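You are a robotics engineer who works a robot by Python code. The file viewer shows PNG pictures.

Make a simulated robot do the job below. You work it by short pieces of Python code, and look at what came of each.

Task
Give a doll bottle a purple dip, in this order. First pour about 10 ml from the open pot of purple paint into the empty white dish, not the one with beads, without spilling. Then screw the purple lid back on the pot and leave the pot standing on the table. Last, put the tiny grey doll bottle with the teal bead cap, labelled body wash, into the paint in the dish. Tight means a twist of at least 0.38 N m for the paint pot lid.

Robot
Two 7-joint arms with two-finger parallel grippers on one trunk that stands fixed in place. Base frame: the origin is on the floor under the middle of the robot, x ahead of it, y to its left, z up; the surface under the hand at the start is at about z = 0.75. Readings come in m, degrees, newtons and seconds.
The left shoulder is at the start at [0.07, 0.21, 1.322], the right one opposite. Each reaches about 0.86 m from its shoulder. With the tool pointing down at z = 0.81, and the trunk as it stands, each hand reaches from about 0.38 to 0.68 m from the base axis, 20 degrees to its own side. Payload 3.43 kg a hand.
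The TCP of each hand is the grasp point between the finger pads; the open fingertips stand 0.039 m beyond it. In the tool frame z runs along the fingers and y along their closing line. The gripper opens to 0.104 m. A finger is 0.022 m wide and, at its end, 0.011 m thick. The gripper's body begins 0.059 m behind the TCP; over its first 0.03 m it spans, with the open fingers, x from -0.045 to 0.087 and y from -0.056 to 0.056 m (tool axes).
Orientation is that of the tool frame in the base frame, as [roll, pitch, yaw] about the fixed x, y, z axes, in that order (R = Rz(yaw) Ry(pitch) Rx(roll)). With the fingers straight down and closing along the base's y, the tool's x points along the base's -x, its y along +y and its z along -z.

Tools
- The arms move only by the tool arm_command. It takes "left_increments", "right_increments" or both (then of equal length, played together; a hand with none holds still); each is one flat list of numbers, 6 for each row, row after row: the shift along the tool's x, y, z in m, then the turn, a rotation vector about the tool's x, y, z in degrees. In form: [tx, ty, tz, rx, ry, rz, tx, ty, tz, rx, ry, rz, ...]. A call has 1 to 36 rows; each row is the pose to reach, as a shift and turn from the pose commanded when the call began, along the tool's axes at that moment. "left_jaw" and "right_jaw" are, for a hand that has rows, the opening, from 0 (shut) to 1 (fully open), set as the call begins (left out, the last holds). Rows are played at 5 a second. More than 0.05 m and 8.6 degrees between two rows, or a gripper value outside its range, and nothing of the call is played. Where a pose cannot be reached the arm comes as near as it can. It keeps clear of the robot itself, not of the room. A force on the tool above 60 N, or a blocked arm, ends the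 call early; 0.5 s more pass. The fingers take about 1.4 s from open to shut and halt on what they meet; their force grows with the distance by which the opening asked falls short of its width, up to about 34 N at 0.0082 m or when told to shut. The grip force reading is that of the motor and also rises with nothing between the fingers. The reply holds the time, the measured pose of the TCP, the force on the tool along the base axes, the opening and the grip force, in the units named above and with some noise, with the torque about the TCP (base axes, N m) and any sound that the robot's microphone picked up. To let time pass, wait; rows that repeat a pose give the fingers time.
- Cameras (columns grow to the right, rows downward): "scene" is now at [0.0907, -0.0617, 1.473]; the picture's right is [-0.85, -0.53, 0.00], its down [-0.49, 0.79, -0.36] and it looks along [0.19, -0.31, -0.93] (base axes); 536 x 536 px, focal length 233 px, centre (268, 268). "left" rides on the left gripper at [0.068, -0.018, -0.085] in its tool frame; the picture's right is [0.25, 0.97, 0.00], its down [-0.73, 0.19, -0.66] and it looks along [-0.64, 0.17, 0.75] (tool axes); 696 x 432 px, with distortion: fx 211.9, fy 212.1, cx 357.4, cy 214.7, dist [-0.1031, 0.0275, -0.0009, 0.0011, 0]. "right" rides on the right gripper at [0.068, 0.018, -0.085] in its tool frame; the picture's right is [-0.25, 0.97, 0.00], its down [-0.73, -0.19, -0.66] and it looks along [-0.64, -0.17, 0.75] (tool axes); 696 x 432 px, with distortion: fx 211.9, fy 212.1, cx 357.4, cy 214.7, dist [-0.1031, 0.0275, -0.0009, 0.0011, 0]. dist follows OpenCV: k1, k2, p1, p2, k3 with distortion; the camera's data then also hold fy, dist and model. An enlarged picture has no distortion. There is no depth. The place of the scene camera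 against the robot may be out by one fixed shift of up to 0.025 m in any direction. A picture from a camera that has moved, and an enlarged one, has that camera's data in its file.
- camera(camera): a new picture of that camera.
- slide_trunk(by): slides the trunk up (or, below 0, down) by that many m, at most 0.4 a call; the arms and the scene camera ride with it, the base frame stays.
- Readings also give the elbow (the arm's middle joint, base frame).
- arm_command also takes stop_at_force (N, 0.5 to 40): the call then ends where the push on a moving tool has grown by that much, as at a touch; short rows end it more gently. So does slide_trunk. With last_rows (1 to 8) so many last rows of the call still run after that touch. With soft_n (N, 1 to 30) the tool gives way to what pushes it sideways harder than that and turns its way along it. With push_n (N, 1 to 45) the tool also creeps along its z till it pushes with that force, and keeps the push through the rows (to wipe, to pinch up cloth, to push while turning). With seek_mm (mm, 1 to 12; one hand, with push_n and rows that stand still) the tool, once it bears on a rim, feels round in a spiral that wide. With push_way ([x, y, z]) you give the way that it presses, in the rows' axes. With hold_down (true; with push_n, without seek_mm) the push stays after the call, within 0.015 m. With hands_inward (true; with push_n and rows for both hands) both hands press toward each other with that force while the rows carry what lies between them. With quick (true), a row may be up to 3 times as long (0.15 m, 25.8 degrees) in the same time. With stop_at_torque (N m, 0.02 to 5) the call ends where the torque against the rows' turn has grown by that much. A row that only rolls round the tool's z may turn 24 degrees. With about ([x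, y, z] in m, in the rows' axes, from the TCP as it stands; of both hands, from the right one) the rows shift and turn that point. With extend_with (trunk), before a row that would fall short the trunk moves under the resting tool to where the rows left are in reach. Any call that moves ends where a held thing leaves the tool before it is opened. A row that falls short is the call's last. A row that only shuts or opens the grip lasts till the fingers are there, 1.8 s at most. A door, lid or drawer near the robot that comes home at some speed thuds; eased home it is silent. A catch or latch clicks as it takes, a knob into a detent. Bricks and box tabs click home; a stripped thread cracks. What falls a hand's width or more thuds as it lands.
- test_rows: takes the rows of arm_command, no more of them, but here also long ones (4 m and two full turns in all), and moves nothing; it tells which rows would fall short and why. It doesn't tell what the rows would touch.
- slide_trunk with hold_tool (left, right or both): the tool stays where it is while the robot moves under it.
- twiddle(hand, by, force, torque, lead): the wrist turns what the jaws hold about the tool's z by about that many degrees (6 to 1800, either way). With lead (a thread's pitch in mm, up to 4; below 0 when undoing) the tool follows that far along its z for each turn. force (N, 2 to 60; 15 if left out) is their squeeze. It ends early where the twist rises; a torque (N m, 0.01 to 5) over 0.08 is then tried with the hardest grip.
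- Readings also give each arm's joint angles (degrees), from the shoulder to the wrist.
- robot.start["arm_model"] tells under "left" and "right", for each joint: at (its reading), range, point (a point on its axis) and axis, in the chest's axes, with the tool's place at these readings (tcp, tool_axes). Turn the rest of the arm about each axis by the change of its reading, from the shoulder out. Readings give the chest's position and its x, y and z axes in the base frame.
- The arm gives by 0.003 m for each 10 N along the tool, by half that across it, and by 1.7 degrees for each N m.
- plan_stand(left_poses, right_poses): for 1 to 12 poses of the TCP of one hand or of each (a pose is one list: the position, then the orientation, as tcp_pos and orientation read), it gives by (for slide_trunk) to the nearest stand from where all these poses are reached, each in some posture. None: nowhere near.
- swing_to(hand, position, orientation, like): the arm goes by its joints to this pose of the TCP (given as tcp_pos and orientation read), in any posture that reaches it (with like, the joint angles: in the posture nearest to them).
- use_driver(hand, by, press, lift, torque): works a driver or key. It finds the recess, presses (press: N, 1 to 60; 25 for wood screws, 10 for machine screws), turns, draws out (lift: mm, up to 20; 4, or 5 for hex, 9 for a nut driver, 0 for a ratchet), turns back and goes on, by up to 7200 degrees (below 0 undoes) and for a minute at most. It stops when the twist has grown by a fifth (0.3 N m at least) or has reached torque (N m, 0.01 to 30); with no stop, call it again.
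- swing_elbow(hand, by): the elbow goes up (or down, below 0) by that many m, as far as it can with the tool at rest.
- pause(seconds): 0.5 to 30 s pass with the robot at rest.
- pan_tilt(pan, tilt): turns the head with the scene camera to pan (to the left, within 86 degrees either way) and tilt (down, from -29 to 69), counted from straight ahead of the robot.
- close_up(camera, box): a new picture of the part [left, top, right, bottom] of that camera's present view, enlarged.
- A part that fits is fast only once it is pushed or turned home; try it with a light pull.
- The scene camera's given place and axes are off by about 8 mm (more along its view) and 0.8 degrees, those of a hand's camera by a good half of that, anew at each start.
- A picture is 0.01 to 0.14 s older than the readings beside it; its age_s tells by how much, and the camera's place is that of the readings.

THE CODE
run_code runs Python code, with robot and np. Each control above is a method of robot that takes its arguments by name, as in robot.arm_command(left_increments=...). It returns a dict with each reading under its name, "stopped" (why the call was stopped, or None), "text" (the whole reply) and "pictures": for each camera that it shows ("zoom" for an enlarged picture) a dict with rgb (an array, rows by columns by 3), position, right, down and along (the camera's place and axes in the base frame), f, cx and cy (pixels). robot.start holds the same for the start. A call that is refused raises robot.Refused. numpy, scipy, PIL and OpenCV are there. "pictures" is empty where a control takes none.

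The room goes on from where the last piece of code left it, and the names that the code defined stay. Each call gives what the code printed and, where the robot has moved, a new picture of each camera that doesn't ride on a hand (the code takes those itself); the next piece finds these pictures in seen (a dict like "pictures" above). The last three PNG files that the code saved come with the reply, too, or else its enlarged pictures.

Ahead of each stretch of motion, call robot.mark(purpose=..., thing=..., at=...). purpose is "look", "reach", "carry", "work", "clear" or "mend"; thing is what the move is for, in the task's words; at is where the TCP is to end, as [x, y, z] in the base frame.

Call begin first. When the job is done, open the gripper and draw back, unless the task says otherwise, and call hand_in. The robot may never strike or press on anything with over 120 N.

Request:
begin()

```text
The code runs in /workdir/runs/start0.
clock: 0.0
left_tcp_pos: [0.3039, -0.053, 1.0689]
left_orientation: [179.9, -0.1, -179.9]
left_contact_force: [0.0, 0.4, -0.7]
left_ft_torque: [-0.03, 0.02, 0.0]
left_gripper_width: 0.104
left_grip_force: 0.0
left_joint angles: [111.4, -8.0, -105.2, 125.5, -63.2, 7.0, -137.7]
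left_elbow: [0.3961, 0.1288, 1.4402]
right_tcp_pos: [0.3333, -0.3989, 1.0673]
right_orientation: [179.9, 0.0, 180.0]
right_contact_force: [0.0, -0.4, 1.0]
right_ft_torque: [-0.01, 0.03, 0.02]
right_gripper_width: 0.1039
right_grip_force: 0.1
right_joint angles: [-29.2, 116.8, 12.6, 132.1, -60.5, 4.9, 143.2]
right_elbow: [0.1786, -0.5206, 1.4521]
trunk travel left (down, up): [-0.816, 0.124]
chest position: [0.004, -0.0026, 1.3209]
chest axes: [[1.0, 0.0002, -0.003], [-0.0002, 1.0, 0.0023], [0.003, -0.0023, 1.0]]
head pan, tilt: [-58.2, 68.8]
at 0 s; pictures: scene
```

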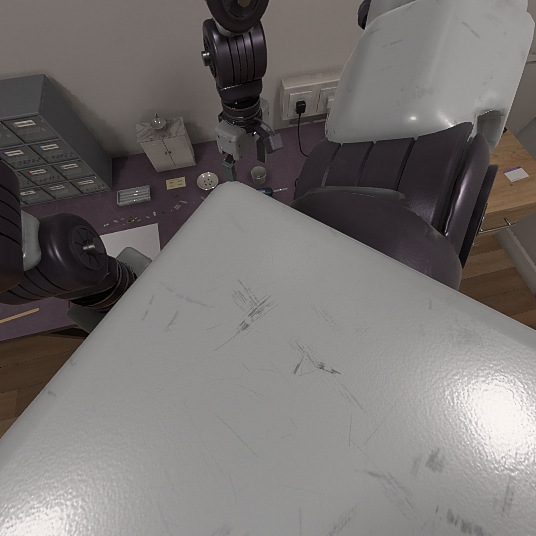

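```python
from PIL import Image
import json
print({k:v for k,v in robot.start.items() if k not in ('pictures','text')})
def save(p,name):
    Image.fromarray(np.asarray(p['rgb']).astype(np.uint8)).save(name)
L0=robot.camera(camera='left')['pictures']['left']
R0=robot.camera(camera='right')['pictures']['right']
save(L0,'L0.png');save(R0,'R0.png')
for p in (L0,R0,robot.start['pictures']['scene']): print({k:v for k,v in p.items() if k!='rgb'})
z=robot.close_up(camera='scene',box=[100,90,330,320]);save(z['pictures']['zoom'],'z.png')
```

```text
{'stopped': None, 'clock': 0.0, 'left_tcp_pos': [0.3039, -0.053, 1.0689], 'left_orientation': [179.9, -0.1, -179.9], 'left_contact_force': [0.0, 0.4, -0.7], 'left_ft_torque': [-0.03, 0.02, 0.0], 'left_gripper_width': 0.104, 'left_grip_force': 0.0, 'left_joint angles': [111.4, -8.0, -105.2, 125.5, -63.2, 7.0, -137.7], 'left_elbow': [0.3961, 0.1288, 1.4402], 'right_tcp_pos': [0.3333, -0.3989, 1.0673], 'right_orientation': [179.9, 0.0, 180.0], 'right_contact_force': [0.0, -0.4, 1.0], 'right_ft_torque': [-0.01, 0.03, 0.02], 'right_gripper_width': 0.1039, 'right_grip_force': 0.1, 'right_joint angles': [-29.2, 116.8, 12.6, 132.1, -60.5, 4.9, 143.2], 'right_elbow': [0.1786, -0.5206, 1.4521], 'trunk travel left (down, up)': [-0.816, 0.124], 'chest position': [0.004, -0.0026, 1.3209], 'chest axes': [[1.0, 0.0002, -0.003], [-0.0002, 1.0, 0.0023], [0.003, -0.0023, 1.0]], 'head pan, tilt': [-58.2, 68.8], 'arm_model': {'left': {'at': [111.39, -7.99, -105.2, 125.46, -63.18, 6.99, -137.66], 'range': [[-66.0, 170.0], [-23.0, 147.0], [-147.0, 147.0], [2.0, 144.0], [-84.0, 84.0], [-115.0, 115.0], [-172.0, 172.0]], 'point': [[0.066, 0.1418, 0.0001], [0.066, 0.2125, 0.0], [0.1641, 0.1978, 0.0388], [0.3922, 0.1345, 0.1205], [0.29, -0.0417, 0.0243], [0.2972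, -0.0481, -0.0508], [0.2975, -0.0483, -0.1058]], 'axis': [[0.0, -1.0, 0.0023], [-0.3675, 0.0021, 0.93], [-0.921, 0.1382, -0.3642], [0.3885, 0.2576, -0.8847], [-0.7337, 0.6674, -0.1279], [0.6728, 0.7398, 0.0009], [-0.0052, 0.0035, 1.0]], 'slides': [False, False, False, False, False, False, False], 'tcp': [0.2983, -0.0488, -0.2503], 'tool_axes': [[-1.0, -0.001, -0.0052], [-0.001, 1.0, -0.0035], [0.0052, -0.0035, -1.0]]}, 'right': {'at': [-29.19, 116.81, 12.63, 132.1, -60.46, 4.86, 143.25], 'range': [[-66.0, 170.0], [-23.0, 147.0], [-147.0, 147.0], [2.0, 144.0], [-84.0, 84.0], [-115.0, 115.0], [-172.0, 172.0]], 'point': [[0.066, -0.1358, 0.0008], [0.066, -0.2065, 0.0009], [0.0893, -0.3015, 0.0432], [0.1724, -0.5202, 0.1325], [0.3208, -0.3886, 0.0258], [0.3263, -0.3927, -0.0496], [0.3266, -0.3929, -0.1046]], 'axis': [[0.0, -1.0, 0.0023], [-0.8745, 0.0011, 0.4851], [0.2188, -0.8916, 0.3965], [0.2313, 0.4422, 0.8666], [0.7979, -0.5959, 0.091], [0.5983, 0.8012, 0.0005], [0.0054, -0.0034, -1.0]], 'slides': [False, False, False, False, False, False, False], 'tcp': [0.3274, -0.3934, -0.2491], 'tool_axes': [[-1.0, 0.0, -0.0054], [0.0, 1.0, -0.0034], [0.0054, -0.0034, -1.0]]}}}
{'position': array([ 0.2387, -0.071 ,  1.153 ]), 'right': array([-2.541e-01,  9.672e-01,  4.000e-04]), 'down': array([0.729 , 0.1913, 0.6573]), 'along': array([ 0.6356,  0.1673, -0.7536]), 'f': 211.9, 'cx': 357.4, 'cy': 214.7, 'fy': 212.1, 'dist': array([-0.1031,  0.0275, -0.0009,  0.0011,  0.    ]), 'model': 'radial', 'age_s': 0.099}
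{'position': array([ 0.2668, -0.3792,  1.1535]), 'right': array([2.519e-01, 9.677e-01, 3.000e-04]), 'down': array([ 0.7306, -0.1904,  0.6557]), 'along': array([ 0.6346, -0.165 , -0.7551]), 'f': 211.9, 'cx': 357.4, 'cy': 214.7, 'fy': 212.1, 'dist': array([-0.1031,  0.0275, -0.0009,  0.0011,  0.    ]), 'model': 'radial', 'age_s': 0.082}
{'position': array([ 0.0907, -0.0617,  1.473 ]), 'right': array([-0.8495, -0.5275,  0.0014]), 'down': array([-0.4928,  0.7926, -0.3591]), 'along': array([ 0.1883, -0.3057, -0.9333]), 'f': 233.2, 'cx': 268.0, 'cy': 268.0, 'age_s': 0.071}
at 0 s; pictures: L0.png, R0.png, z.png
```

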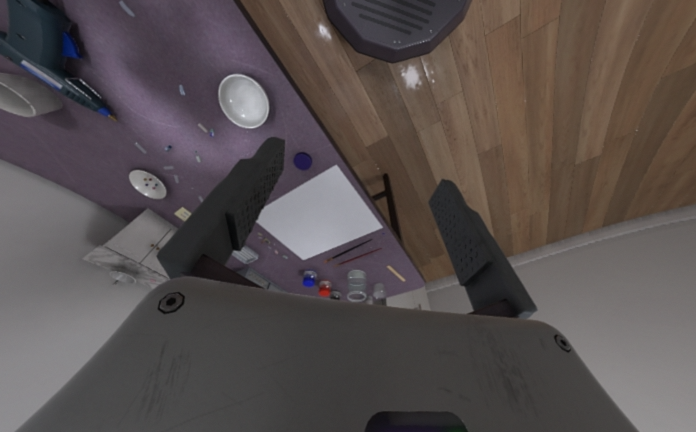

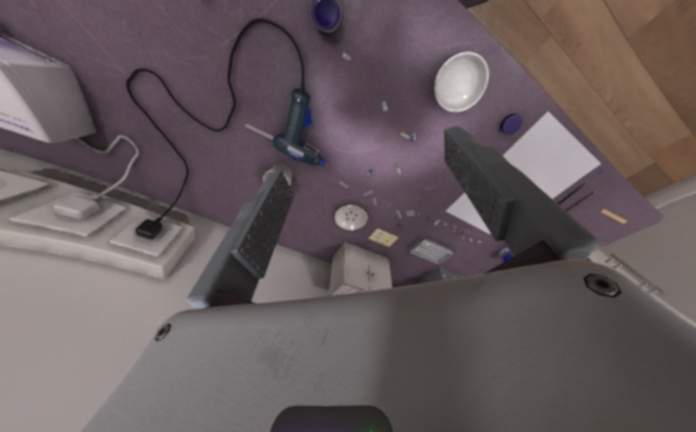

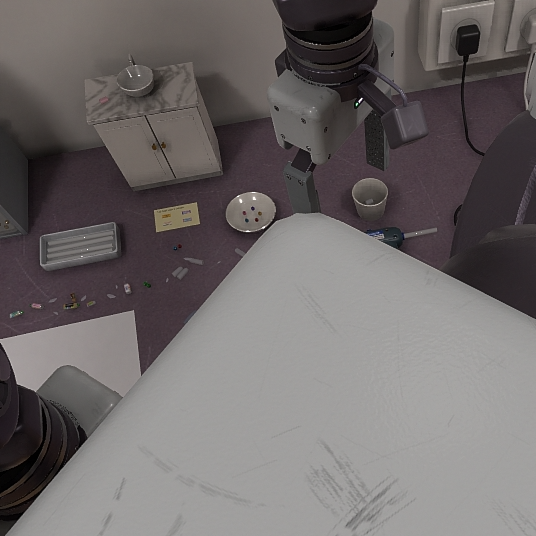

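```python
import cv2
from scipy.spatial.transform import Rotation as Rot
def ray(p,u,v):
    fy=p.get('fy',p['f'])
    if p.get('dist') is not None:
        K=np.array([[p['f'],0,p['cx']],[0,fy,p['cy']],[0,0,1.]])
        xy=cv2.undistortPointsIter(np.array([[[u,v]]],float),K,np.array(p['dist']),None,None,(cv2.TERM_CRITERIA_COUNT|cv2.TERM_CRITERIA_EPS,100,1e-9))[0,0]
    else: xy=[(u-p['cx'])/p['f'],(v-p['cy'])/fy]
    d=xy[0]*np.array(p['right'])+xy[1]*np.array(p['down'])+np.array(p['along'])
    return d/np.linalg.norm(d)
def hit(p,u,v,z=0.75):
    d=ray(p,u,v);o=np.array(p['position']);return o+d*(z-o[2])/d[2]
def proj(p,P):
    P=np.asarray(P,float)-np.array(p['position'])
    x=P@np.array(p['right']);y=P@np.array(p['down']);w=P@np.array(p['along'])
    x=x/w;y=y/w
    if p.get('dist') is not None:
        k1,k2,p1,p2,k3=p['dist'];r2=x*x+y*y;s=1+k1*r2+k2*r2**2+k3*r2**3
        x,y=x*s+2*p1*x*y+p2*(r2+2*x*x),y*s+p1*(r2+2*y*y)+2*p2*x*y
    u=p['cx']+p['f']*x;v=p['cy']+p.get('fy',p['f'])*y
    u=np.where(w>0,u,-1e4)
    return np.stack([u,v],-1)
def tri(obs):
    A=np.zeros((3,3));b=np.zeros(3)
    for p,u,v in obs:
        d=ray(p,u,v);M=np.eye(3)-np.outer(d,d);A+=M;b+=M@np.array(p['position'])
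    P=np.linalg.solve(A,b)
    return P,[np.linalg.norm(np.cross(P-p['position'],ray(p,u,v))) for p,u,v in obs]
def ortho(p,xr,yr,z=0.75,res=0.001,grid=0.1):
    xs=np.arange(xr[1],xr[0],-res);ys=np.arange(yr[1],yr[0],-res)
    X,Y=np.meshgrid(xs,ys,indexing='ij')
    uv=proj(p,np.stack([X,Y,np.full_like(X,z)],-1)).astype(np.float32)
    im=cv2.remap(np.asarray(p['rgb']).astype(np.uint8),uv[...,0],uv[...,1],cv2.INTER_CUBIC)
    if grid:
        for x in np.arange(np.ceil(xr[0]/grid)*grid,xr[1],grid):
            r=int(round((xr[1]-x)/res));cv2.line(im,(0,r),(im.shape[1],r),(255,255,0),1);cv2.putText(im,'x%.2f'%x,(2,r-2),0,0.4,(255,255,0))
        for y in np.arange(np.ceil(yr[0]/grid)*grid,yr[1],grid):
            c=int(round((yr[1]-y)/res));cv2.line(im,(c,0),(c,im.shape[0]),(255,255,0),1);cv2.putText(im,'y%.2f'%y,(c+2,12),0,0.4,(255,255,0))
    return im
def sv(a,n): Image.fromarray(a).save(n)
def zoom(cam,u,v,h,name=None,w=None):
    w=w or h
    p=robot.close_up(camera=cam,box=[int(u-w),int(v-h),int(u+w),int(v+h)])['pictures']['zoom']
    if name: save(p,name)
    return p
np.set_printoptions(precision=4,suppress=True)
sv(ortho(L0,(-0.1,0.9),(-0.8,0.3),res=0.0012),'a.png');sv(ortho(R0,(-0.1,0.9),(-0.8,0.3),res=0.0012),'b.png')
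print(tri([(L0,303,160),(R0,511,124)]),tri([(L0,244,101),(R0,461,82)]),tri([(L0,337,166),(R0,548,113)]),tri([(L0,168,148),(R0,371,172)]))
```

```text
(array([ 0.4543, -0.1283,  0.7594]), [np.float64(0.0016202521221949824), np.float64(0.0016202521221949462)]) (array([ 0.3577, -0.2334,  0.7794]), [np.float64(0.0024969133451221122), np.float64(0.00249691334512205)]) (array([ 0.4512, -0.0584,  0.756 ]), [np.float64(0.0027842268682164452), np.float64(0.002784226868216446)]) (array([ 0.4917, -0.4076,  0.76  ]), [np.float64(0.001609718991728965), np.float64(0.0016097189917290984)])
at 0 s; pictures: a.png, b.png
```

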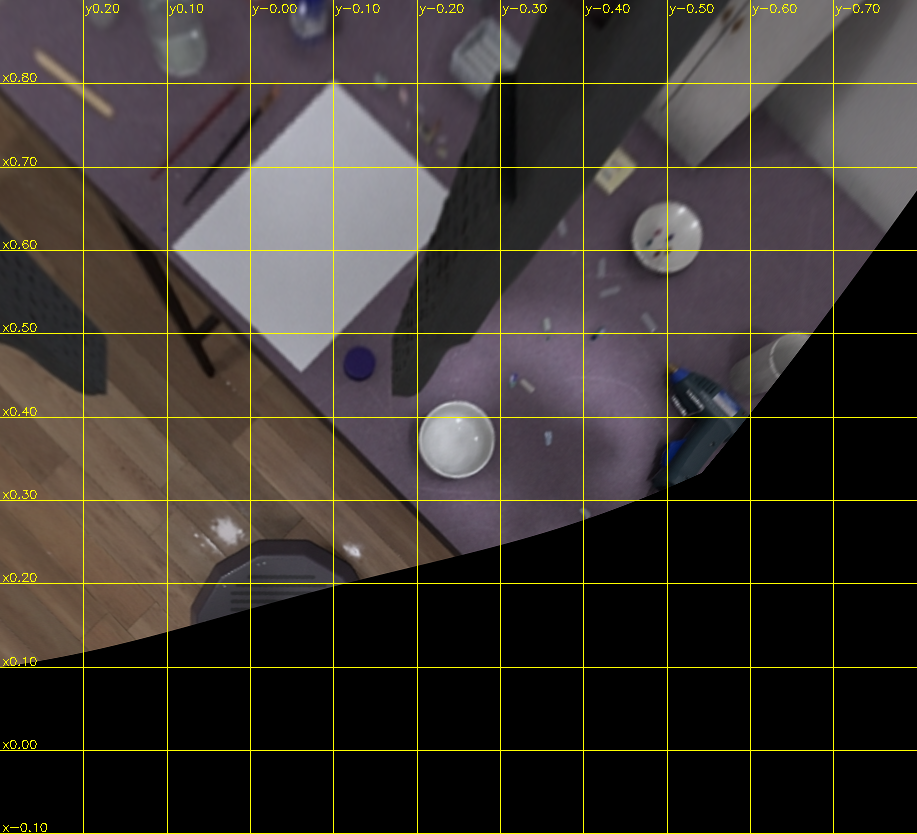

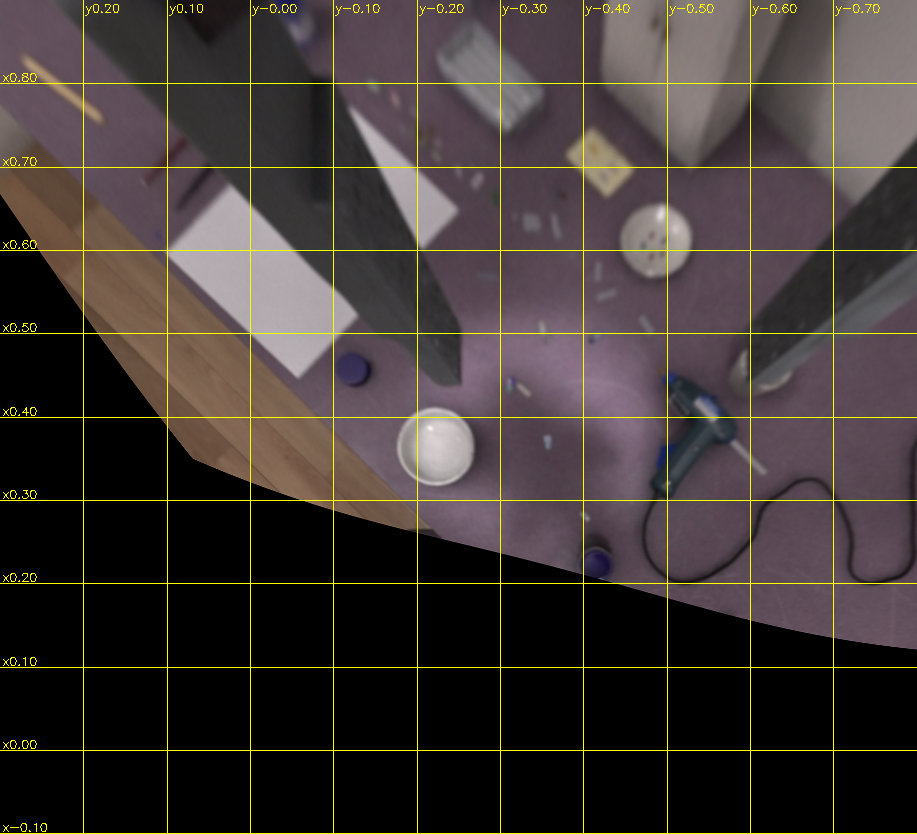

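```python
zp=zoom('right',328,30,30,'a.png',w=48)
zb=zoom('right',385,140,60,'b.png',w=96)
zc=zoom('left',185,130,60,'c.png',w=96)
print({k:v for k,v in zp.items() if k!='rgb'},zp['rgb'].shape)
```

```text
{'position': array([ 0.2668, -0.3792,  1.1535]), 'right': array([0.2519, 0.9677, 0.0003]), 'down': array([ 0.7306, -0.1904,  0.6557]), 'along': array([ 0.6346, -0.165 , -0.7551]), 'f': 1266.2, 'cx': 543.1, 'cy': 1405.6, 'age_s': 0.082} (434, 696, 3)
at 0 s; pictures: a.png, b.png, c.png
```

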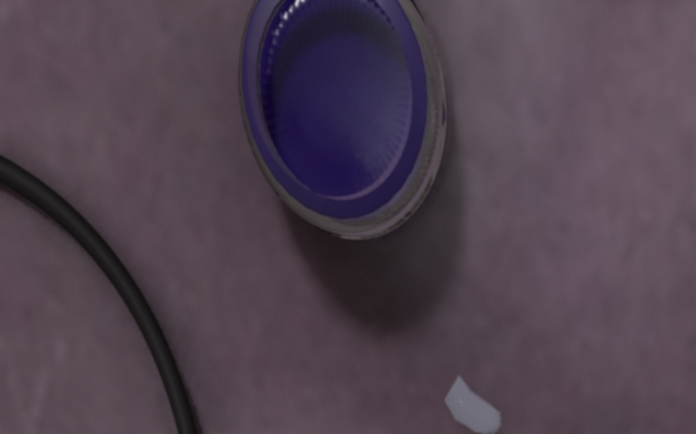

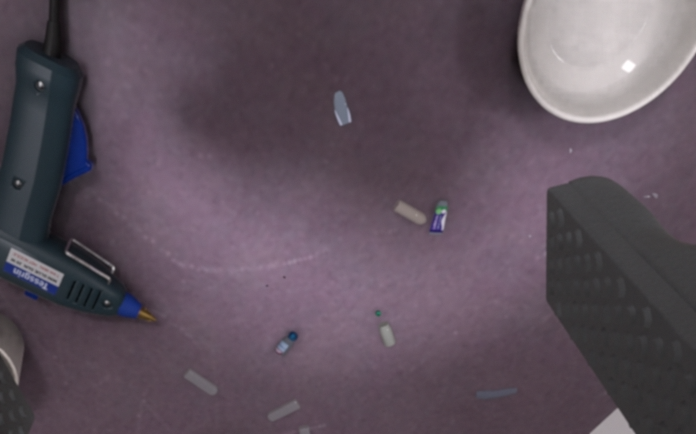

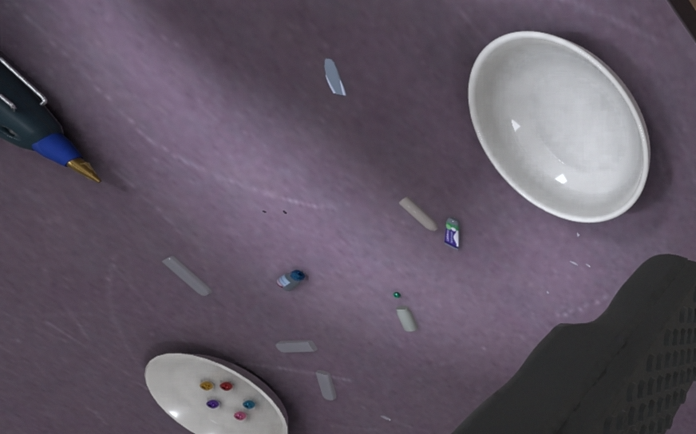

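```python
z1=zoom('right',371,172,10,w=16)
z2=zoom('left',168,148,10,w=16)
z3=zoom('right',511,124,20,w=32)
z4=zoom('left',303,160,20,w=32)
def mont(ps,n,cols=2):
    ims=[np.asarray(p['rgb'] if isinstance(p,dict) else p).astype(np.uint8) for p in ps]
    h=max(i.shape[0] for i in ims);w=max(i.shape[1] for i in ims)
    rows=(len(ims)+cols-1)//cols
    M=np.zeros((rows*h,cols*w,3),np.uint8)
    for k,i in enumerate(ims): M[k//cols*h:k//cols*h+i.shape[0],k%cols*w:k%cols*w+i.shape[1]]=i
    sv(M,n);print(n,'tile',w,h)
mont([z1,z2,z3,z4],'a.png')
z5=zoom('right',461,82,40,w=64)
z6=zoom('left',244,101,40,w=64)
z7=zoom('right',414,137,10,w=16)
z8=zoom('left',212,134,10,w=16)
mont([z5,z6,z7,z8],'b.png')
zoom('scene',145,215,45,'c.png')
```

```text
a.png tile 696 434
b.png tile 696 434
at 0 s; pictures: a.png, b.png, c.png
```

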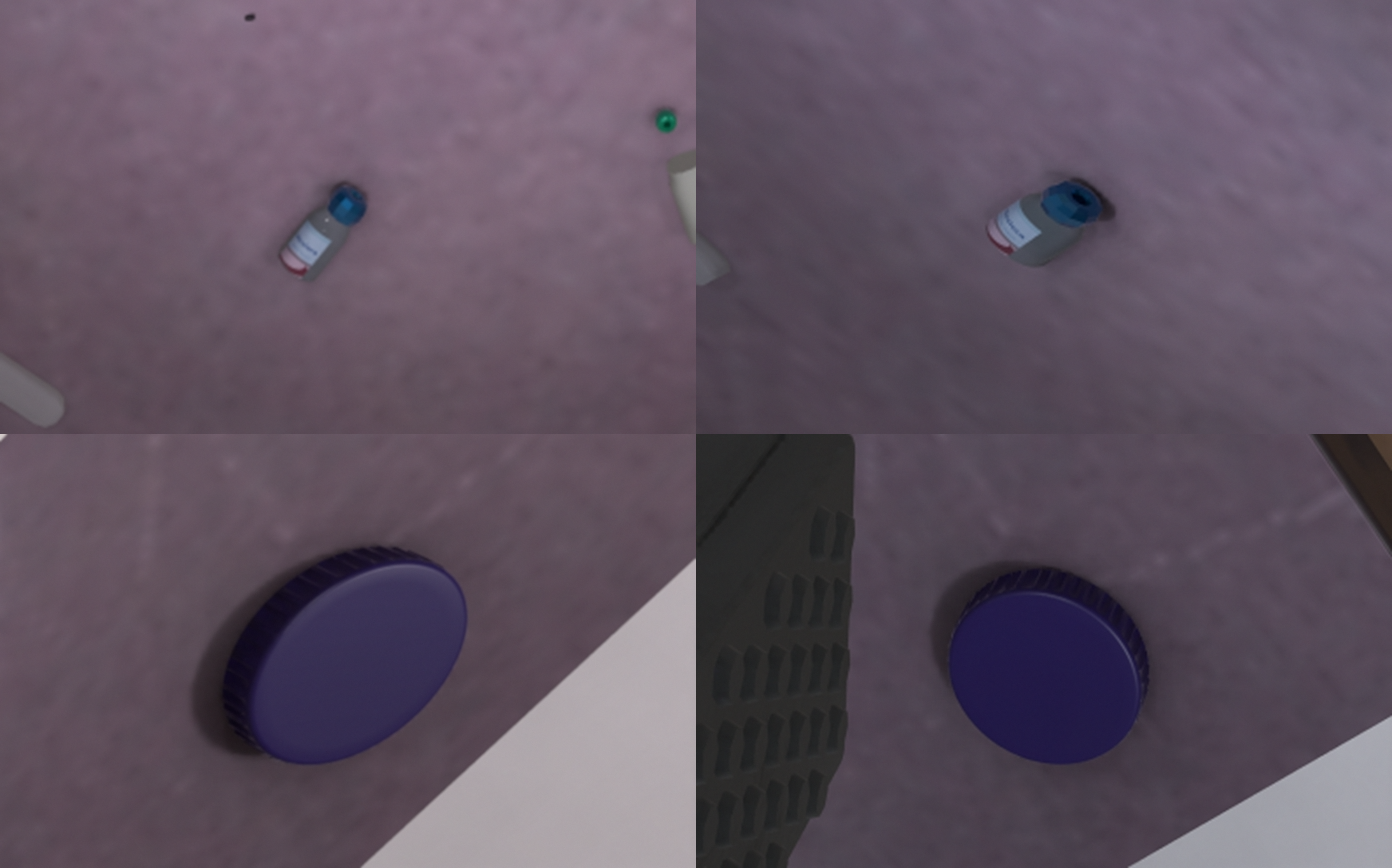

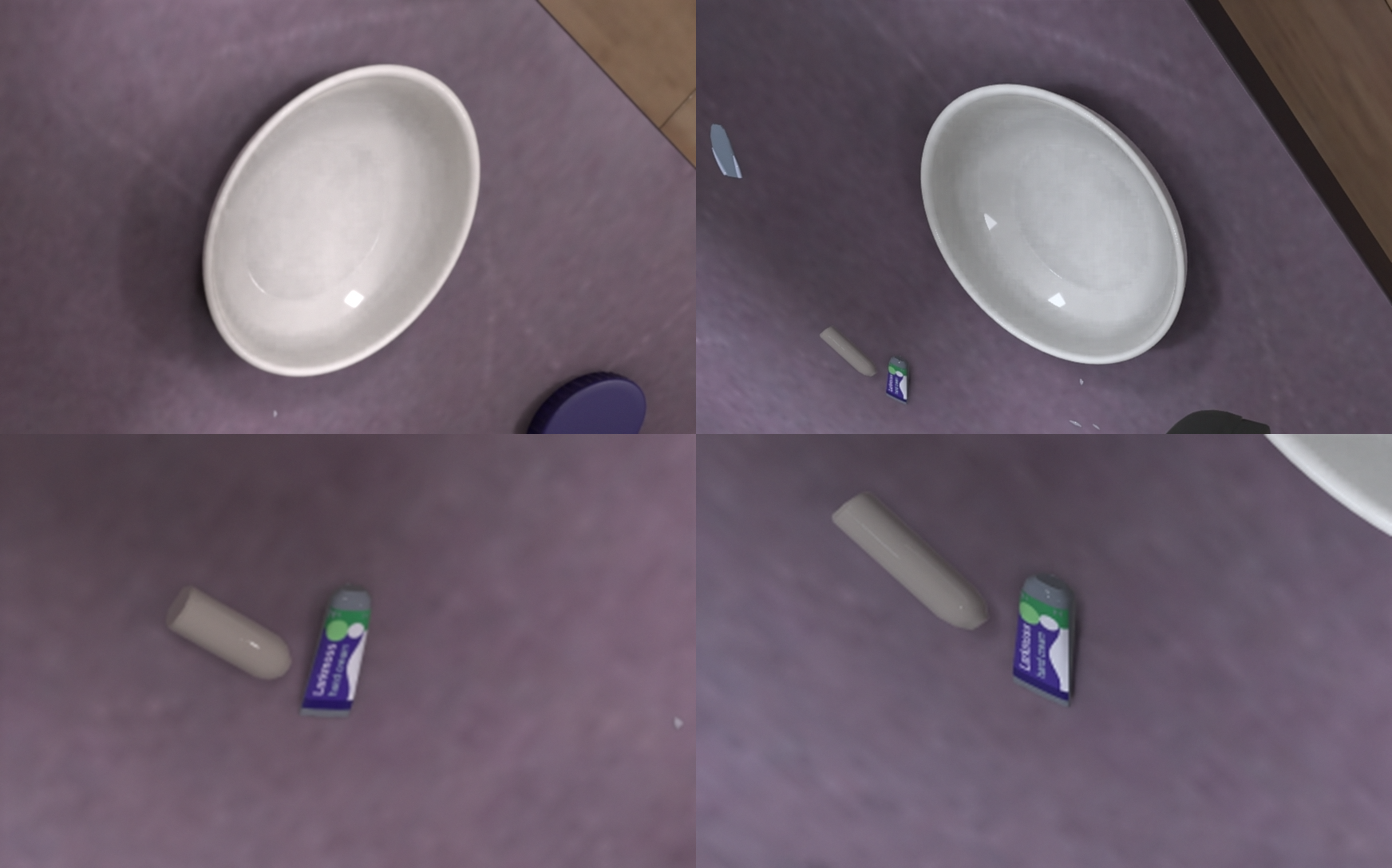

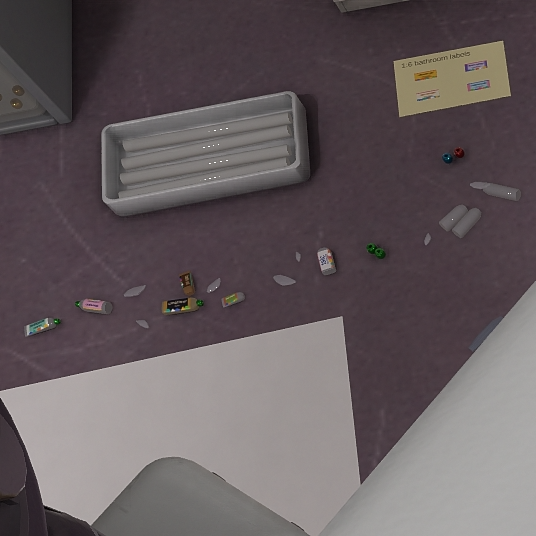

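```python
r=robot.camera(camera='right');print({k:v for k,v in r.items() if k not in('pictures',)}); print(r['pictures']['right']['position'])
from scipy.optimize import least_squares
# table points
print('tube corner',tri([(z7,302,714-434),(z8,1014-696,678-434)]))
print('tube corner2',tri([(z7,351,714-434),(z8,1069-696,706-434)]))
print('speck',tri([(z5,275,413),(z6,1081-696,381)]))
print('bead',tri([(z1,347,204),(z2,1072-696,204)]))
print('bottom',tri([(z1,297,268),(z2,1015-696,240)]))
def fitcirc(obs,x0,fixz=None):
    def res(x):
        z=x[2] if fixz is None else fixz
        return [np.linalg.norm(hit(p,u,v,z)[:2]-x[:2])-x[3] for p,pts in obs for u,v in pts]
    s=least_squares(res,x0);return s.x,np.std(s.fun)
dR=[(385,65),(480,172),(300,376),(203,262),(255,132),(430,308),(455,91),(228,345)]
dL=[(u-696,v) for u,v in [(1008,84),(921,175),(1100,363),(1187,262),(1130,146),(975,300),(945,106),(1165,335)]]
print('dish',fitcirc([(z5,dR),(z6,dL)],[0.358,-0.233,0.78,0.04]))
lR=[(u,v-434) for u,v in [(410,561),(467,617),(305,764),(249,713),(300,612),(420,710)]]
lL=[(u-696,v-434) for u,v in [(1032,590),(949,665),(1058,764),(1141,690),(1105,617),(985,735)]]
print('lid',fitcirc([(z3,lR),(z4,lL)],[0.455,-0.128,0.76,0.018]))
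for z in (0.78,0.79,0.80,0.81):
    print(z,'pot inner',fitcirc([(zp,[(260,70),(412,90),(340,197),(280,150),(395,25),(275,10)])],[0.23,-0.41,z,0.02],z),'outer',fitcirc([(zp,[(239,70),(447,105),(355,239),(275,190),(415,0),(250,0)])],[0.23,-0.41,z,0.02],z))
zp2=zoom('right',328,17,17,'a.png',w=27)
sv(ortho(zp2,(0.19,0.27),(-0.45,-0.37),z=0.8,res=0.0001,grid=0.02),'b.png')
```

```text
{'stopped': None, 'text': 'taken', 'taken': ''}
[ 0.2668 -0.3792  1.1535]
tube corner (array([ 0.4489, -0.3182,  0.7527]), [np.float64(0.001672486073665307), np.float64(0.0016724860736654487)])
tube corner2 (array([ 0.4509, -0.311 ,  0.753 ]), [np.float64(0.0018977440167886454), np.float64(0.001897744016788528)])
speck (array([ 0.4227, -0.2416,  0.7531]), [np.float64(0.00226253934702196), np.float64(0.002262539347022103)])
bead (array([ 0.4919, -0.4074,  0.7547]), [np.float64(0.0014638062041108576), np.float64(0.0014638062041105286)])
bottom (array([ 0.5014, -0.4184,  0.7543]), [np.float64(0.0009176956422630297), np.float64(0.0009176956422629761)])
dish (array([ 0.3603, -0.2332,  0.7809,  0.0425]), np.float64(0.0018507557720771283))
lid (array([ 0.4557, -0.129 ,  0.7648,  0.0184]), np.float64(0.001980033481564671))
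0.78 pot inner (array([ 0.2238, -0.4117,  0.78  ,  0.0156]), np.float64(0.00013888058398405238)) outer (array([ 0.2251, -0.4109,  0.7304,  0.0212]), np.float64(0.00032142133844857576))
0.79 pot inner (array([ 0.225 , -0.4109,  0.7868,  0.0152]), np.float64(0.00013516222819547093)) outer (array([ 0.2262, -0.4101,  0.79  ,  0.0207]), np.float64(0.00031281568012743384))
0.8 pot inner (array([ 0.2261, -0.41  ,  0.779 ,  0.0148]), np.float64(0.00013144387252149879)) outer (array([ 0.2273, -0.4092,  0.8   ,  0.0201]), np.float64(0.0003042100217965814))
0.81 pot inner (array([ 0.2273, -0.4091, -0.1267,  0.0144]), np.float64(0.00012772551686727262)) outer (array([ 0.2284, -0.4084,  0.81  ,  0.0195]), np.float64(0.0002956043634725864))
at 0 s; pictures: a.png, b.png
```

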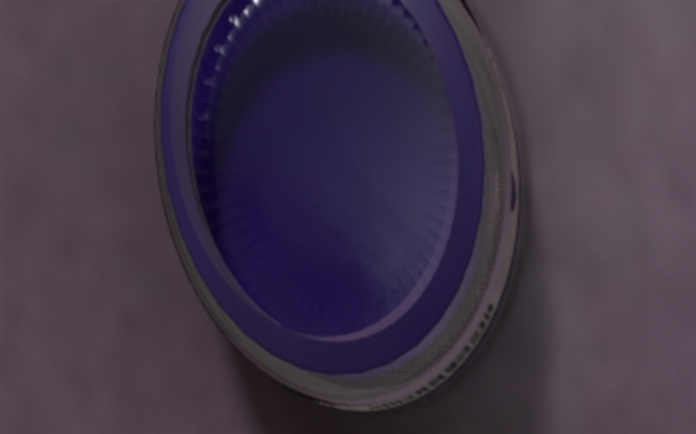

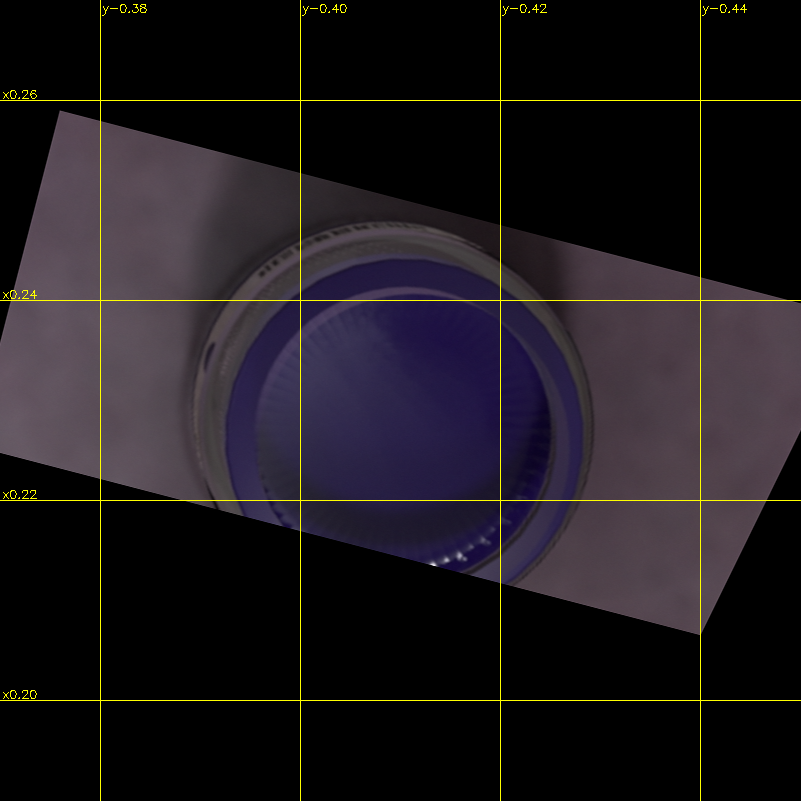

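```python
AM=robot.start['arm_model']
S=dict(robot.start)
def Rm(o): return Rot.from_euler('xyz',o,degrees=True).as_matrix()
def eul(R): return Rot.from_matrix(R).as_euler('xyz',degrees=True)
def fk(h,q,chest=None,full=False):
    m=AM[h];R=np.eye(3);t=np.zeros(3);pts=[]
    for i in range(7):
        a=np.array(m['axis'][i]);a=a/np.linalg.norm(a);p=np.array(m['point'][i])
        pts.append(R@p+t)
        Ri=Rot.from_rotvec(a*np.radians(q[i]-m['at'][i])).as_matrix()
        t=R@(p-Ri@p)+t;R=R@Ri
    C=np.array(S['chest axes']).T;c=np.array(S['chest position']) if chest is None else chest
    P=C@(R@np.array(m['tcp'])+t)+c;RR=C@R@np.array(m['tool_axes']).T
    if full: return P,RR,[C@p+c for p in pts]
    return P,RR
for h in('left','right'):
    P,R=fk(h,S[h+'_joint angles']);print(P,eul(R))
def ik(h,P,R,q0,dz=0,w=0.002):
    rg=np.array(AM[h]['range']);c=np.array(S['chest position'])+[0,0,dz];q0=np.clip(q0,rg[:,0]+1.1,rg[:,1]-1.1)
    def res(q):
        p,r=fk(h,q,c)
        return np.r_[(p-P)*1000,Rot.from_matrix(r@R.T).as_rotvec()*200,(q-q0)*w]
    s=least_squares(res,q0,bounds=(rg[:,0]+1,rg[:,1]-1),max_nfev=60)
    return s.x,np.linalg.norm(s.fun[:6])
def side(az,a):
    az=np.radians(az);a=np.radians(a);d=np.array([np.cos(az),np.sin(az),0]);u=np.array([0,0,1.])
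    z=d*np.cos(a)-u*np.sin(a);x=d*np.sin(a)+u*np.cos(a)
    return np.stack([x,np.cross(z,x),z],1)
pot=np.array([0.228,-0.408,0.775]);dish=np.array([0.3603,-0.2332,0.781]);lid=np.array([0.4557,-0.129,0.7648])
rng=np.random.default_rng(0)
def best(h,P,R,dz=0,n=10):
    rg=np.array(AM[h]['range']);out=[]
    for k in range(n):
        q0=np.array(S[h+'_joint angles']) if k==0 else (rg.mean(1) if k==1 else rng.uniform(rg[:,0],rg[:,1]))
        q,e=ik(h,P,R,q0,dz)
        if e<1: out.append((np.minimum(q-rg[:,0],rg[:,1]-q).min(),q))
    out.sort(key=lambda x:-x[0]);return out
import time;t0=time.time()
for az in range(-180,180,30):
    R=side(az,25);o=best('right',pot-0.022*R[:,2],R,n=6)
    print(az,len(o),(round(o[0][0]),o[0][1].round(),fk('right',o[0][1],full=True)[2][3].round(2)) if o else None, robot.plan_stand(right_poses=[list(pot-0.022*R[:,2])+list(eul(R))])['text'])
print(time.time()-t0)
```

```text
[ 0.3014 -0.0505  1.0696] [-179.9719    0.1317  179.9865]
[ 0.3303 -0.3955  1.0697] [-179.9311    0.0448 -179.9587]
-180 0 None by: -0.2
-150 2 (2, array([ 63.,  -7., 145.,  70.,  10.,  54., 160.]), array([ 0.38, -0.18,  1.14])) by: -0.6
-120 0 None by: -0.6
-90 0 None by: 0.1
-60 1 (11, array([ -32.,    8.,  -19.,   97.,   73.,  -15., -155.]), array([-0.09, -0.25,  1.01])) by: 0.0
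-30 2 (21, array([ -40.,   32.,  -33.,   97.,   63.,   -8., -139.]), array([-0.11, -0.38,  1.07])) by: 0.0
0 6 (25, array([ -41.,   49.,  -41.,   89.,   53.,   11., -129.]), array([-0.08, -0.46,  1.12])) by: 0.0
30 5 (31, array([ -26.,   61.,  -62.,   73.,   53.,   33., -120.]), array([-0.  , -0.51,  1.14])) by: -0.1
60 3 (33, array([  -3.,   62.,  -84.,   54.,   51.,   59., -118.]), array([ 0.06, -0.51,  1.13])) by: -0.1
90 4 (23, array([  13.,   51.,  -94.,   25.,   54.,   92., -116.]), array([ 0.12, -0.47,  1.08])) by: -0.2
120 4 (12, array([  31.,   44., -124.,   17.,   39.,  103., -139.]), array([ 0.19, -0.44,  1.08])) by: -0.3
150 2 (1, array([  36.,   34., -146.,    8.,   46.,  109., -145.]), array([ 0.23, -0.39,  1.06])) by: -0.2
5.803807020187378
at 0 s; pictures: scene
```

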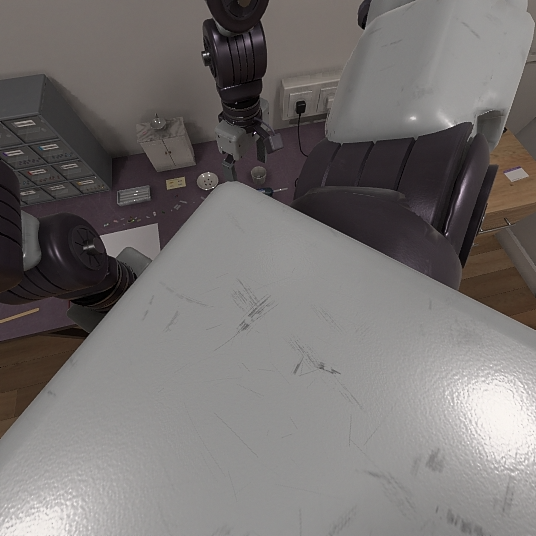

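```python
Rd=Rm([180,0,180])
for dz in (0,-0.1,-0.2,-0.3):
    for P in ([0.456,-0.129,0.79],[0.30,-0.30,0.83],[0.25,-0.38,0.83],[0.44,-0.14,0.87]):
        o=best('left',np.array(P),Rd,dz,n=4)
        print(dz,P,(round(o[0][0]),o[0][1].round()) if o else None)
for P in ([0.456,-0.129,0.79],[0.30,-0.30,0.83],[0.25,-0.38,0.83]):
    print(P,robot.plan_stand(left_poses=[P+[180,0,180]])['text'])
for dz in (-0.1,-0.2):
  for az in (0,20,40,60,80):
    R=side(az,22);o=best('right',pot-0.022*R[:,2],R,dz,n=4)
    print('dz',dz,'az',az,'grasp',(round(o[0][0]),o[0][1].round()) if o else None)
    if not o: continue
    q=o[0][1]
    for a in (22,60,90,112):
        R=side(az,a);q,e=ik('right',dish+[0,0,0.04]-0.03*side(az,0)[:,2]-0.022*R[:,2],R,q,dz);print('   pour',a,q.round(),round(e,1))
    R=side(az,22);q,e=ik('right',np.array([0.45,-0.14,0.83])-0.022*R[:,2],R,o[0][1],dz);print('   screw',q.round(),round(e,1))
```

```text
0 [0.456, -0.129, 0.79] (4, array([ 31., -19., -35.,  49., -32., -84.,  71.]))
0 [0.3, -0.3, 0.83] None
0 [0.25, -0.38, 0.83] None
0 [0.44, -0.14, 0.87] (2, array([  25.,  -21.,  -43.,   71.,   13., -103.,   34.]))
-0.1 [0.456, -0.129, 0.79] (3, array([  27.,  -20.,  -41.,   72.,   13., -106.,   33.]))
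-0.1 [0.3, -0.3, 0.83] None
-0.1 [0.25, -0.38, 0.83] None
-0.1 [0.44, -0.14, 0.87] (1, array([  99.,  -22., -124.,   77.,  -55.,   17., -169.]))
-0.2 [0.456, -0.129, 0.79] (2, array([ 103.,  -20., -125.,   78.,  -53.,   20., -170.]))
-0.2 [0.3, -0.3, 0.83] None
-0.2 [0.25, -0.38, 0.83] None
-0.2 [0.44, -0.14, 0.87] (2, array([ 109.,  -18., -112.,   81.,  -65.,   22., -170.]))
-0.3 [0.456, -0.129, 0.79] (3, array([ 114.,  -17., -117.,   82.,  -59.,   28., -169.]))
-0.3 [0.3, -0.3, 0.83] None
-0.3 [0.25, -0.38, 0.83] None
-0.3 [0.44, -0.14, 0.87] (3, array([ 124.,  -17., -111.,   82.,  -63.,   36., -169.]))
[0.456, -0.129, 0.79] by: -0.2
[0.3, -0.3, 0.83] by: None
[0.25, -0.38, 0.83] by: None
dz -0.1 az 0 grasp (14, array([ -52.,   61.,  -41.,  109.,   65.,    6., -133.]))
   pour 22 [  -8.   49.  -84.  132.   83.  -18. -171.] 4.1
   pour 60 [ -21.   28.  -22.  143.   26.  -87. -171.] 14.8
   pour 90 [  35.   50.  -92.  142.   83. -114. -171.] 36.9
   pour 112 [  33.   49.  -93.  141.   83. -114. -171.] 109.6
   screw [  17.   34.  -90.  121.   83.  -38. -171.] 15.2
dz -0.1 az 20 grasp (20, array([ 136.,  108.,  127.,   99.,   64.,   20., -125.]))
   pour 22 [ 154.  116.  126.  128.   45.   -9. -153.] 0.0
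   pour 60 [ 169.  110.  146.  143.  -22.  -54. -103.] 19.3
   pour 90 [169. 105. 146. 141. -32. -47. -92.] 113.6
   pour 112 [169.  99. 146. 139. -37. -36. -83.] 180.5
   screw [ 169.  143.  141.  125.   19.  -31. -160.] 0.0
dz -0.1 az 40 grasp (25, array([ -30.,   78.,  -64.,   89.,   59.,   37., -122.]))
   pour 22 [ -13.   77.  -60.  120.   31.    7. -140.] 0.0
   pour 60 [  20.   78.  -56.  137.  -38.  -34. -100.] 0.0
   pour 90 [ 73.  52. -95. 132. -83. -20. -51.] 0.0
   pour 112 [  87.   33. -115.  116.  -83.    1.  -47.] 0.0
   screw [  13.   59.  -64.  119.   13.  -15. -138.] 0.0
dz -0.1 az 60 grasp (41, array([ -16.,   80.,  -70.,   81.,   43.,   56., -127.]))
   pour 22 [   4.   80.  -64.  110.   10.   26. -139.] 0.0
   pour 60 [  29.   78.  -59.  130.  -43.  -15. -117.] 0.0
   pour 90 [ 73.  53. -94. 130. -83. -19. -74.] 0.0
   pour 112 [  89.   30. -120.  119.  -83.   -5.  -60.] 0.0
   screw [  27.   62.  -70.  110.   -4.    8. -134.] 0.0
dz -0.1 az 80 grasp (26, array([  34.,   77., -121.,   71.,   43.,   69., -129.]))
   pour 22 [  67.   74. -128.   98.    9.   45. -138.] 0.0
   pour 60 [  91.   73. -128.  121.  -33.    1. -131.] 0.0
   pour 90 [  98.   46. -132.  128.  -57.  -16.  -95.] 0.0
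   pour 112 [  96.   22. -134.  124.  -73.  -10.  -72.] 0.0
   screw [  69.   56. -122.   97.   10.   30. -126.] 0.0
dz -0.2 az 0 grasp (2, array([ -64.,   10.,   46.,  130.,  -27.,    6., -144.]))
   pour 22 [ -49.    5.    6.  143.   -4.  -19. -171.] 34.3
   pour 60 [   0.   26.  -22.  143.   25. -114. -171.] 80.7
   pour 90 [  42.   51.  -93.  143.   83. -114. -171.] 94.7
   pour 112 [  41.   51.  -95.  143.   83. -114. -170.] 148.8
   screw [ -17.  -22.   17.  143.  -37.  -56. -171.] 25.1
dz -0.2 az 20 grasp (3, array([ -32.,   89.,  -82.,  118.,   81.,   17., -128.]))
   pour 22 [ -55.   43.    8.  143.    0.  -15. -147.] 14.4
   pour 60 [-48. 130.  -4. 143.   0. -27. -66.] 52.6
   pour 90 [-53. 146.  29. 142. -43.  -7. -22.] 0.0
   pour 112 [-65. 146.  46. 126. -64.  20. -27.] 5.9
   screw [  17.   51.  -73.  142.   50.  -49. -165.] 0.0
dz -0.2 az 40 grasp (17, array([   2.,   95., -106.,  107.,   67.,   34., -123.]))
   pour 22 [  16.   92.  -89.  137.   35.    1. -138.] 0.0
   pour 60 [ 124.   81. -146.  143.  -41.  -16.  -83.] 24.1
   pour 90 [ 123.   41. -142.  141.  -53.   -5.  -43.] 0.0
   pour 112 [ 118.   25. -141.  127.  -60.   17.  -41.] 0.0
   screw [  45.   69.  -92.  135.   18.  -27. -127.] 0.0
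dz -0.2 az 60 grasp (30, array([ -15.,   97.,  -78.,   98.,   54.,   51., -124.]))
   pour 22 [  -2.   95.  -56.  125.   14.   23. -131.] 0.0
   pour 60 [ 23.  80. -27. 141. -65.  -5. -98.] 0.0
   pour 90 [  98.   54. -102.  140.  -83.   -1.  -64.] 0.0
   pour 112 [ 106.   31. -120.  130.  -83.   10.  -56.] 0.0
   screw [  36.   70.  -67.  124.  -10.    1. -122.] 0.0
dz -0.2 az 80 grasp (6, array([-45.,  73.,  21.,  84., -78.,  58., 164.]))
   pour 22 [ 11.  62. -17.  83. -83.  51. 171.] 69.1
   pour 60 [ 17.  67. -19.  92. -83.  30. 171.] 148.5
   pour 90 [  39.   55.  -86.  143.   83. -114.  103.] 88.5
   pour 112 [  73.   48. -133.  143.   83. -114.  124.] 98.8
   screw [ 38.  42. -36.  66. -83.  44. 171.] 97.6
at 0 s; pictures: scene
```

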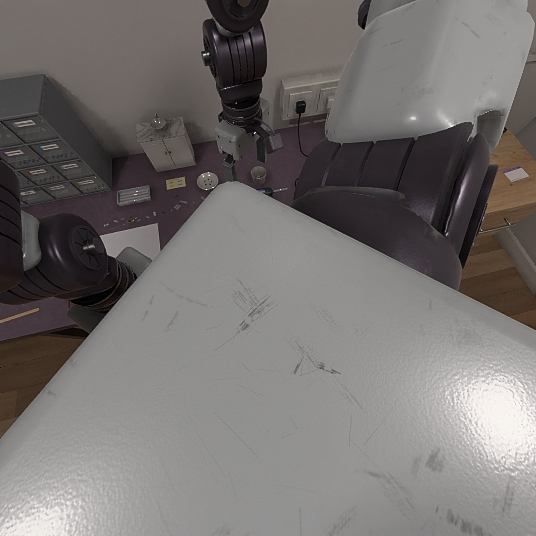

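```python
from scipy.spatial.transform import Slerp
CMD={h:(np.array(S[h+'_tcp_pos']),Rm(S[h+'_orientation'])) for h in('left','right')}
ST=dict(S)
def rows(h,poses):
    P0,R0_=CMD[h];out=[]
    for P,R in poses:
        out+=list(R0_.T@(np.array(P)-P0))+list(Rot.from_matrix(R0_.T@R).as_rotvec(degrees=True))
    return [float(x) for x in out]
def seg(A,B,dl=0.035,da=7.5,n=None,ease=False):
    ang=np.degrees(Rot.from_matrix(A[1].T@B[1]).magnitude());d=np.linalg.norm(np.array(B[0])-A[0])
    n=n or max(1,int(np.ceil(max(d/dl,ang/da))))
    sl=Slerp([0,1],Rot.from_matrix([A[1],B[1]]));ts=np.arange(1,n+1)/n
    if ease: ts=np.clip(ts-np.sin(2*np.pi*ts)/(2*np.pi)*0.6,0,1)
    return [(A[0]+(np.array(B[0])-A[0])*t,sl(t).as_matrix()) for t in ts]
def show(r,hs=('left','right')):
    print('t',r.get('clock'),'stopped',r.get('stopped'))
    for h in hs:
        if h+'_tcp_pos' in r: print(' ',h,r[h+'_tcp_pos'],r[h+'_orientation'],'F',r[h+'_contact_force'],'T',r[h+'_ft_torque'],'w',r[h+'_gripper_width'],'g',r[h+'_grip_force'],'q',r[h+'_joint angles'])
    ex={k:v for k,v in r.items() if k not in S};
    if ex: print(ex)
def meas(h): return np.array(ST[h+'_tcp_pos']),Rm(ST[h+'_orientation'])
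def go(left=None,right=None,**kw):
    a={}
    if left and right:
        n=max(len(left),len(right));left=left+[left[-1]]*(n-len(left));right=right+[right[-1]]*(n-len(right))
    if left: a['left_increments']=rows('left',left)
    if right: a['right_increments']=rows('right',right)
    r=robot.arm_command(**a,**kw);ST.update(r)
    for h,p in(('left',left),('right',right)):
        if p:
            CMD[h]=(np.array(p[-1][0]),p[-1][1]);m=meas(h)
            e=m[0]-CMD[h][0];ea=Rot.from_matrix(m[1]@CMD[h][1].T).as_rotvec(degrees=True)
            print(h,'err mm',(e*1000).round(1),'deg',ea.round(2))
            if r['stopped'] or np.linalg.norm(e)>0.004 or np.linalg.norm(ea)>2: CMD[h]=m;print('CMD reset')
    show(r,[h for h,p in(('left',left),('right',right)) if p]);return r
def test(left=None,right=None):
    a={}
    if left and right:
        n=max(len(left),len(right));left=left+[left[-1]]*(n-len(left));right=right+[right[-1]]*(n-len(right))
    if left: a['left_increments']=rows('left',left)
    if right: a['right_increments']=rows('right',right)
    try: r=robot.test_rows(**a);print(r['text']);return r
    except robot.Refused as e: print('refused',e)
AZ=50
def wayin(n,P1,a1):
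    P0=CMD['right'][0]
    return [(P0+(P1-P0)*t,side(-180+(180+AZ)*t,90+(a1-90)*t**3)) for t in np.arange(1,n+1)/n]
p1=wayin(10,np.array([0.22,-0.42,0.96]),70)
Rg=side(AZ,24)
pre=(pot-0.09*Rg[:,2]+[0,0,0.01],Rg);gr=(pot-0.022*Rg[:,2],Rg)
d0=side(AZ,0)[:,2]
pp=[(dish+[0,0,0.04]-0.03*d0-0.022*side(AZ,a)[:,2],side(AZ,a)) for a in (24,45,60,75,90,100,110)]
test(right=p1+seg(p1[-1],pre,n=4)+[gr,(gr[0]+[0,0,0.05],Rg)]+pp)
for yaw in (180,135,90,-135,-90):
    print(yaw);test(left=seg(CMD['left'],(np.array([0.456,-0.129,0.88]),Rm([180,0,yaw])),n=4)+[(np.array([0.456,-0.129,0.792]),Rm([180,0,yaw]))])
sv(ortho(R0,(-0.1,0.7),(-1.3,-0.3),res=0.0012),'b.png')
```

```text
right hand would fall short: row 8, 9, 10, 11, 12, 13, 14, 15, 16, 17, 18, 19, 20, 21, 22, 23 (row 8: joint 7 at its end (1 is at the shoulder); short by 0.005 m and 129.0 degrees; another posture of the arm reaches the last pose; with extend_with the robot looks for a place from which the rows are in reach)
180
left hand would fall short: row 4, 5 (row 4: joint 2, 7 at its end (1 is at the shoulder); short by 0.005 m and 0.0 degrees; the last pose is in reach with the trunk moved by -0.05 m; with extend_with the robot looks for a place from which the rows are in reach)
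135
left hand would fall short: row 3, 4, 5 (row 3: joint 2, 7 at its end (1 is at the shoulder); short by 0.06 m and 11.0 degrees; the last pose is in reach with the trunk moved by -0.05 m; with extend_with the robot looks for a place from which the rows are in reach)
90
left hand would fall short: row 2, 3, 4, 5 (row 2: the arm would meet the robot's body; short by 0.046 m and 16.0 degrees; the last pose is in reach with the trunk moved by -0.05 m; with extend_with the robot looks for a place from which the rows are in reach)
-135
left hand would fall short: row 5 (row 5: the arm would meet the robot's body; short by 0.015 m and 0.0 degrees; the last pose is in reach with the trunk moved by -0.05 m; with extend_with the robot looks for a place from which the rows are in reach)
-90
left hand would fall short: row 5 (row 5: the arm would meet the robot's body; short by 0.012 m and 0.0 degrees; the last pose is in reach with the trunk moved by -0.05 m; with extend_with the robot looks for a place from which the rows are in reach)
at 0 s; pictures: scene, b.png
```

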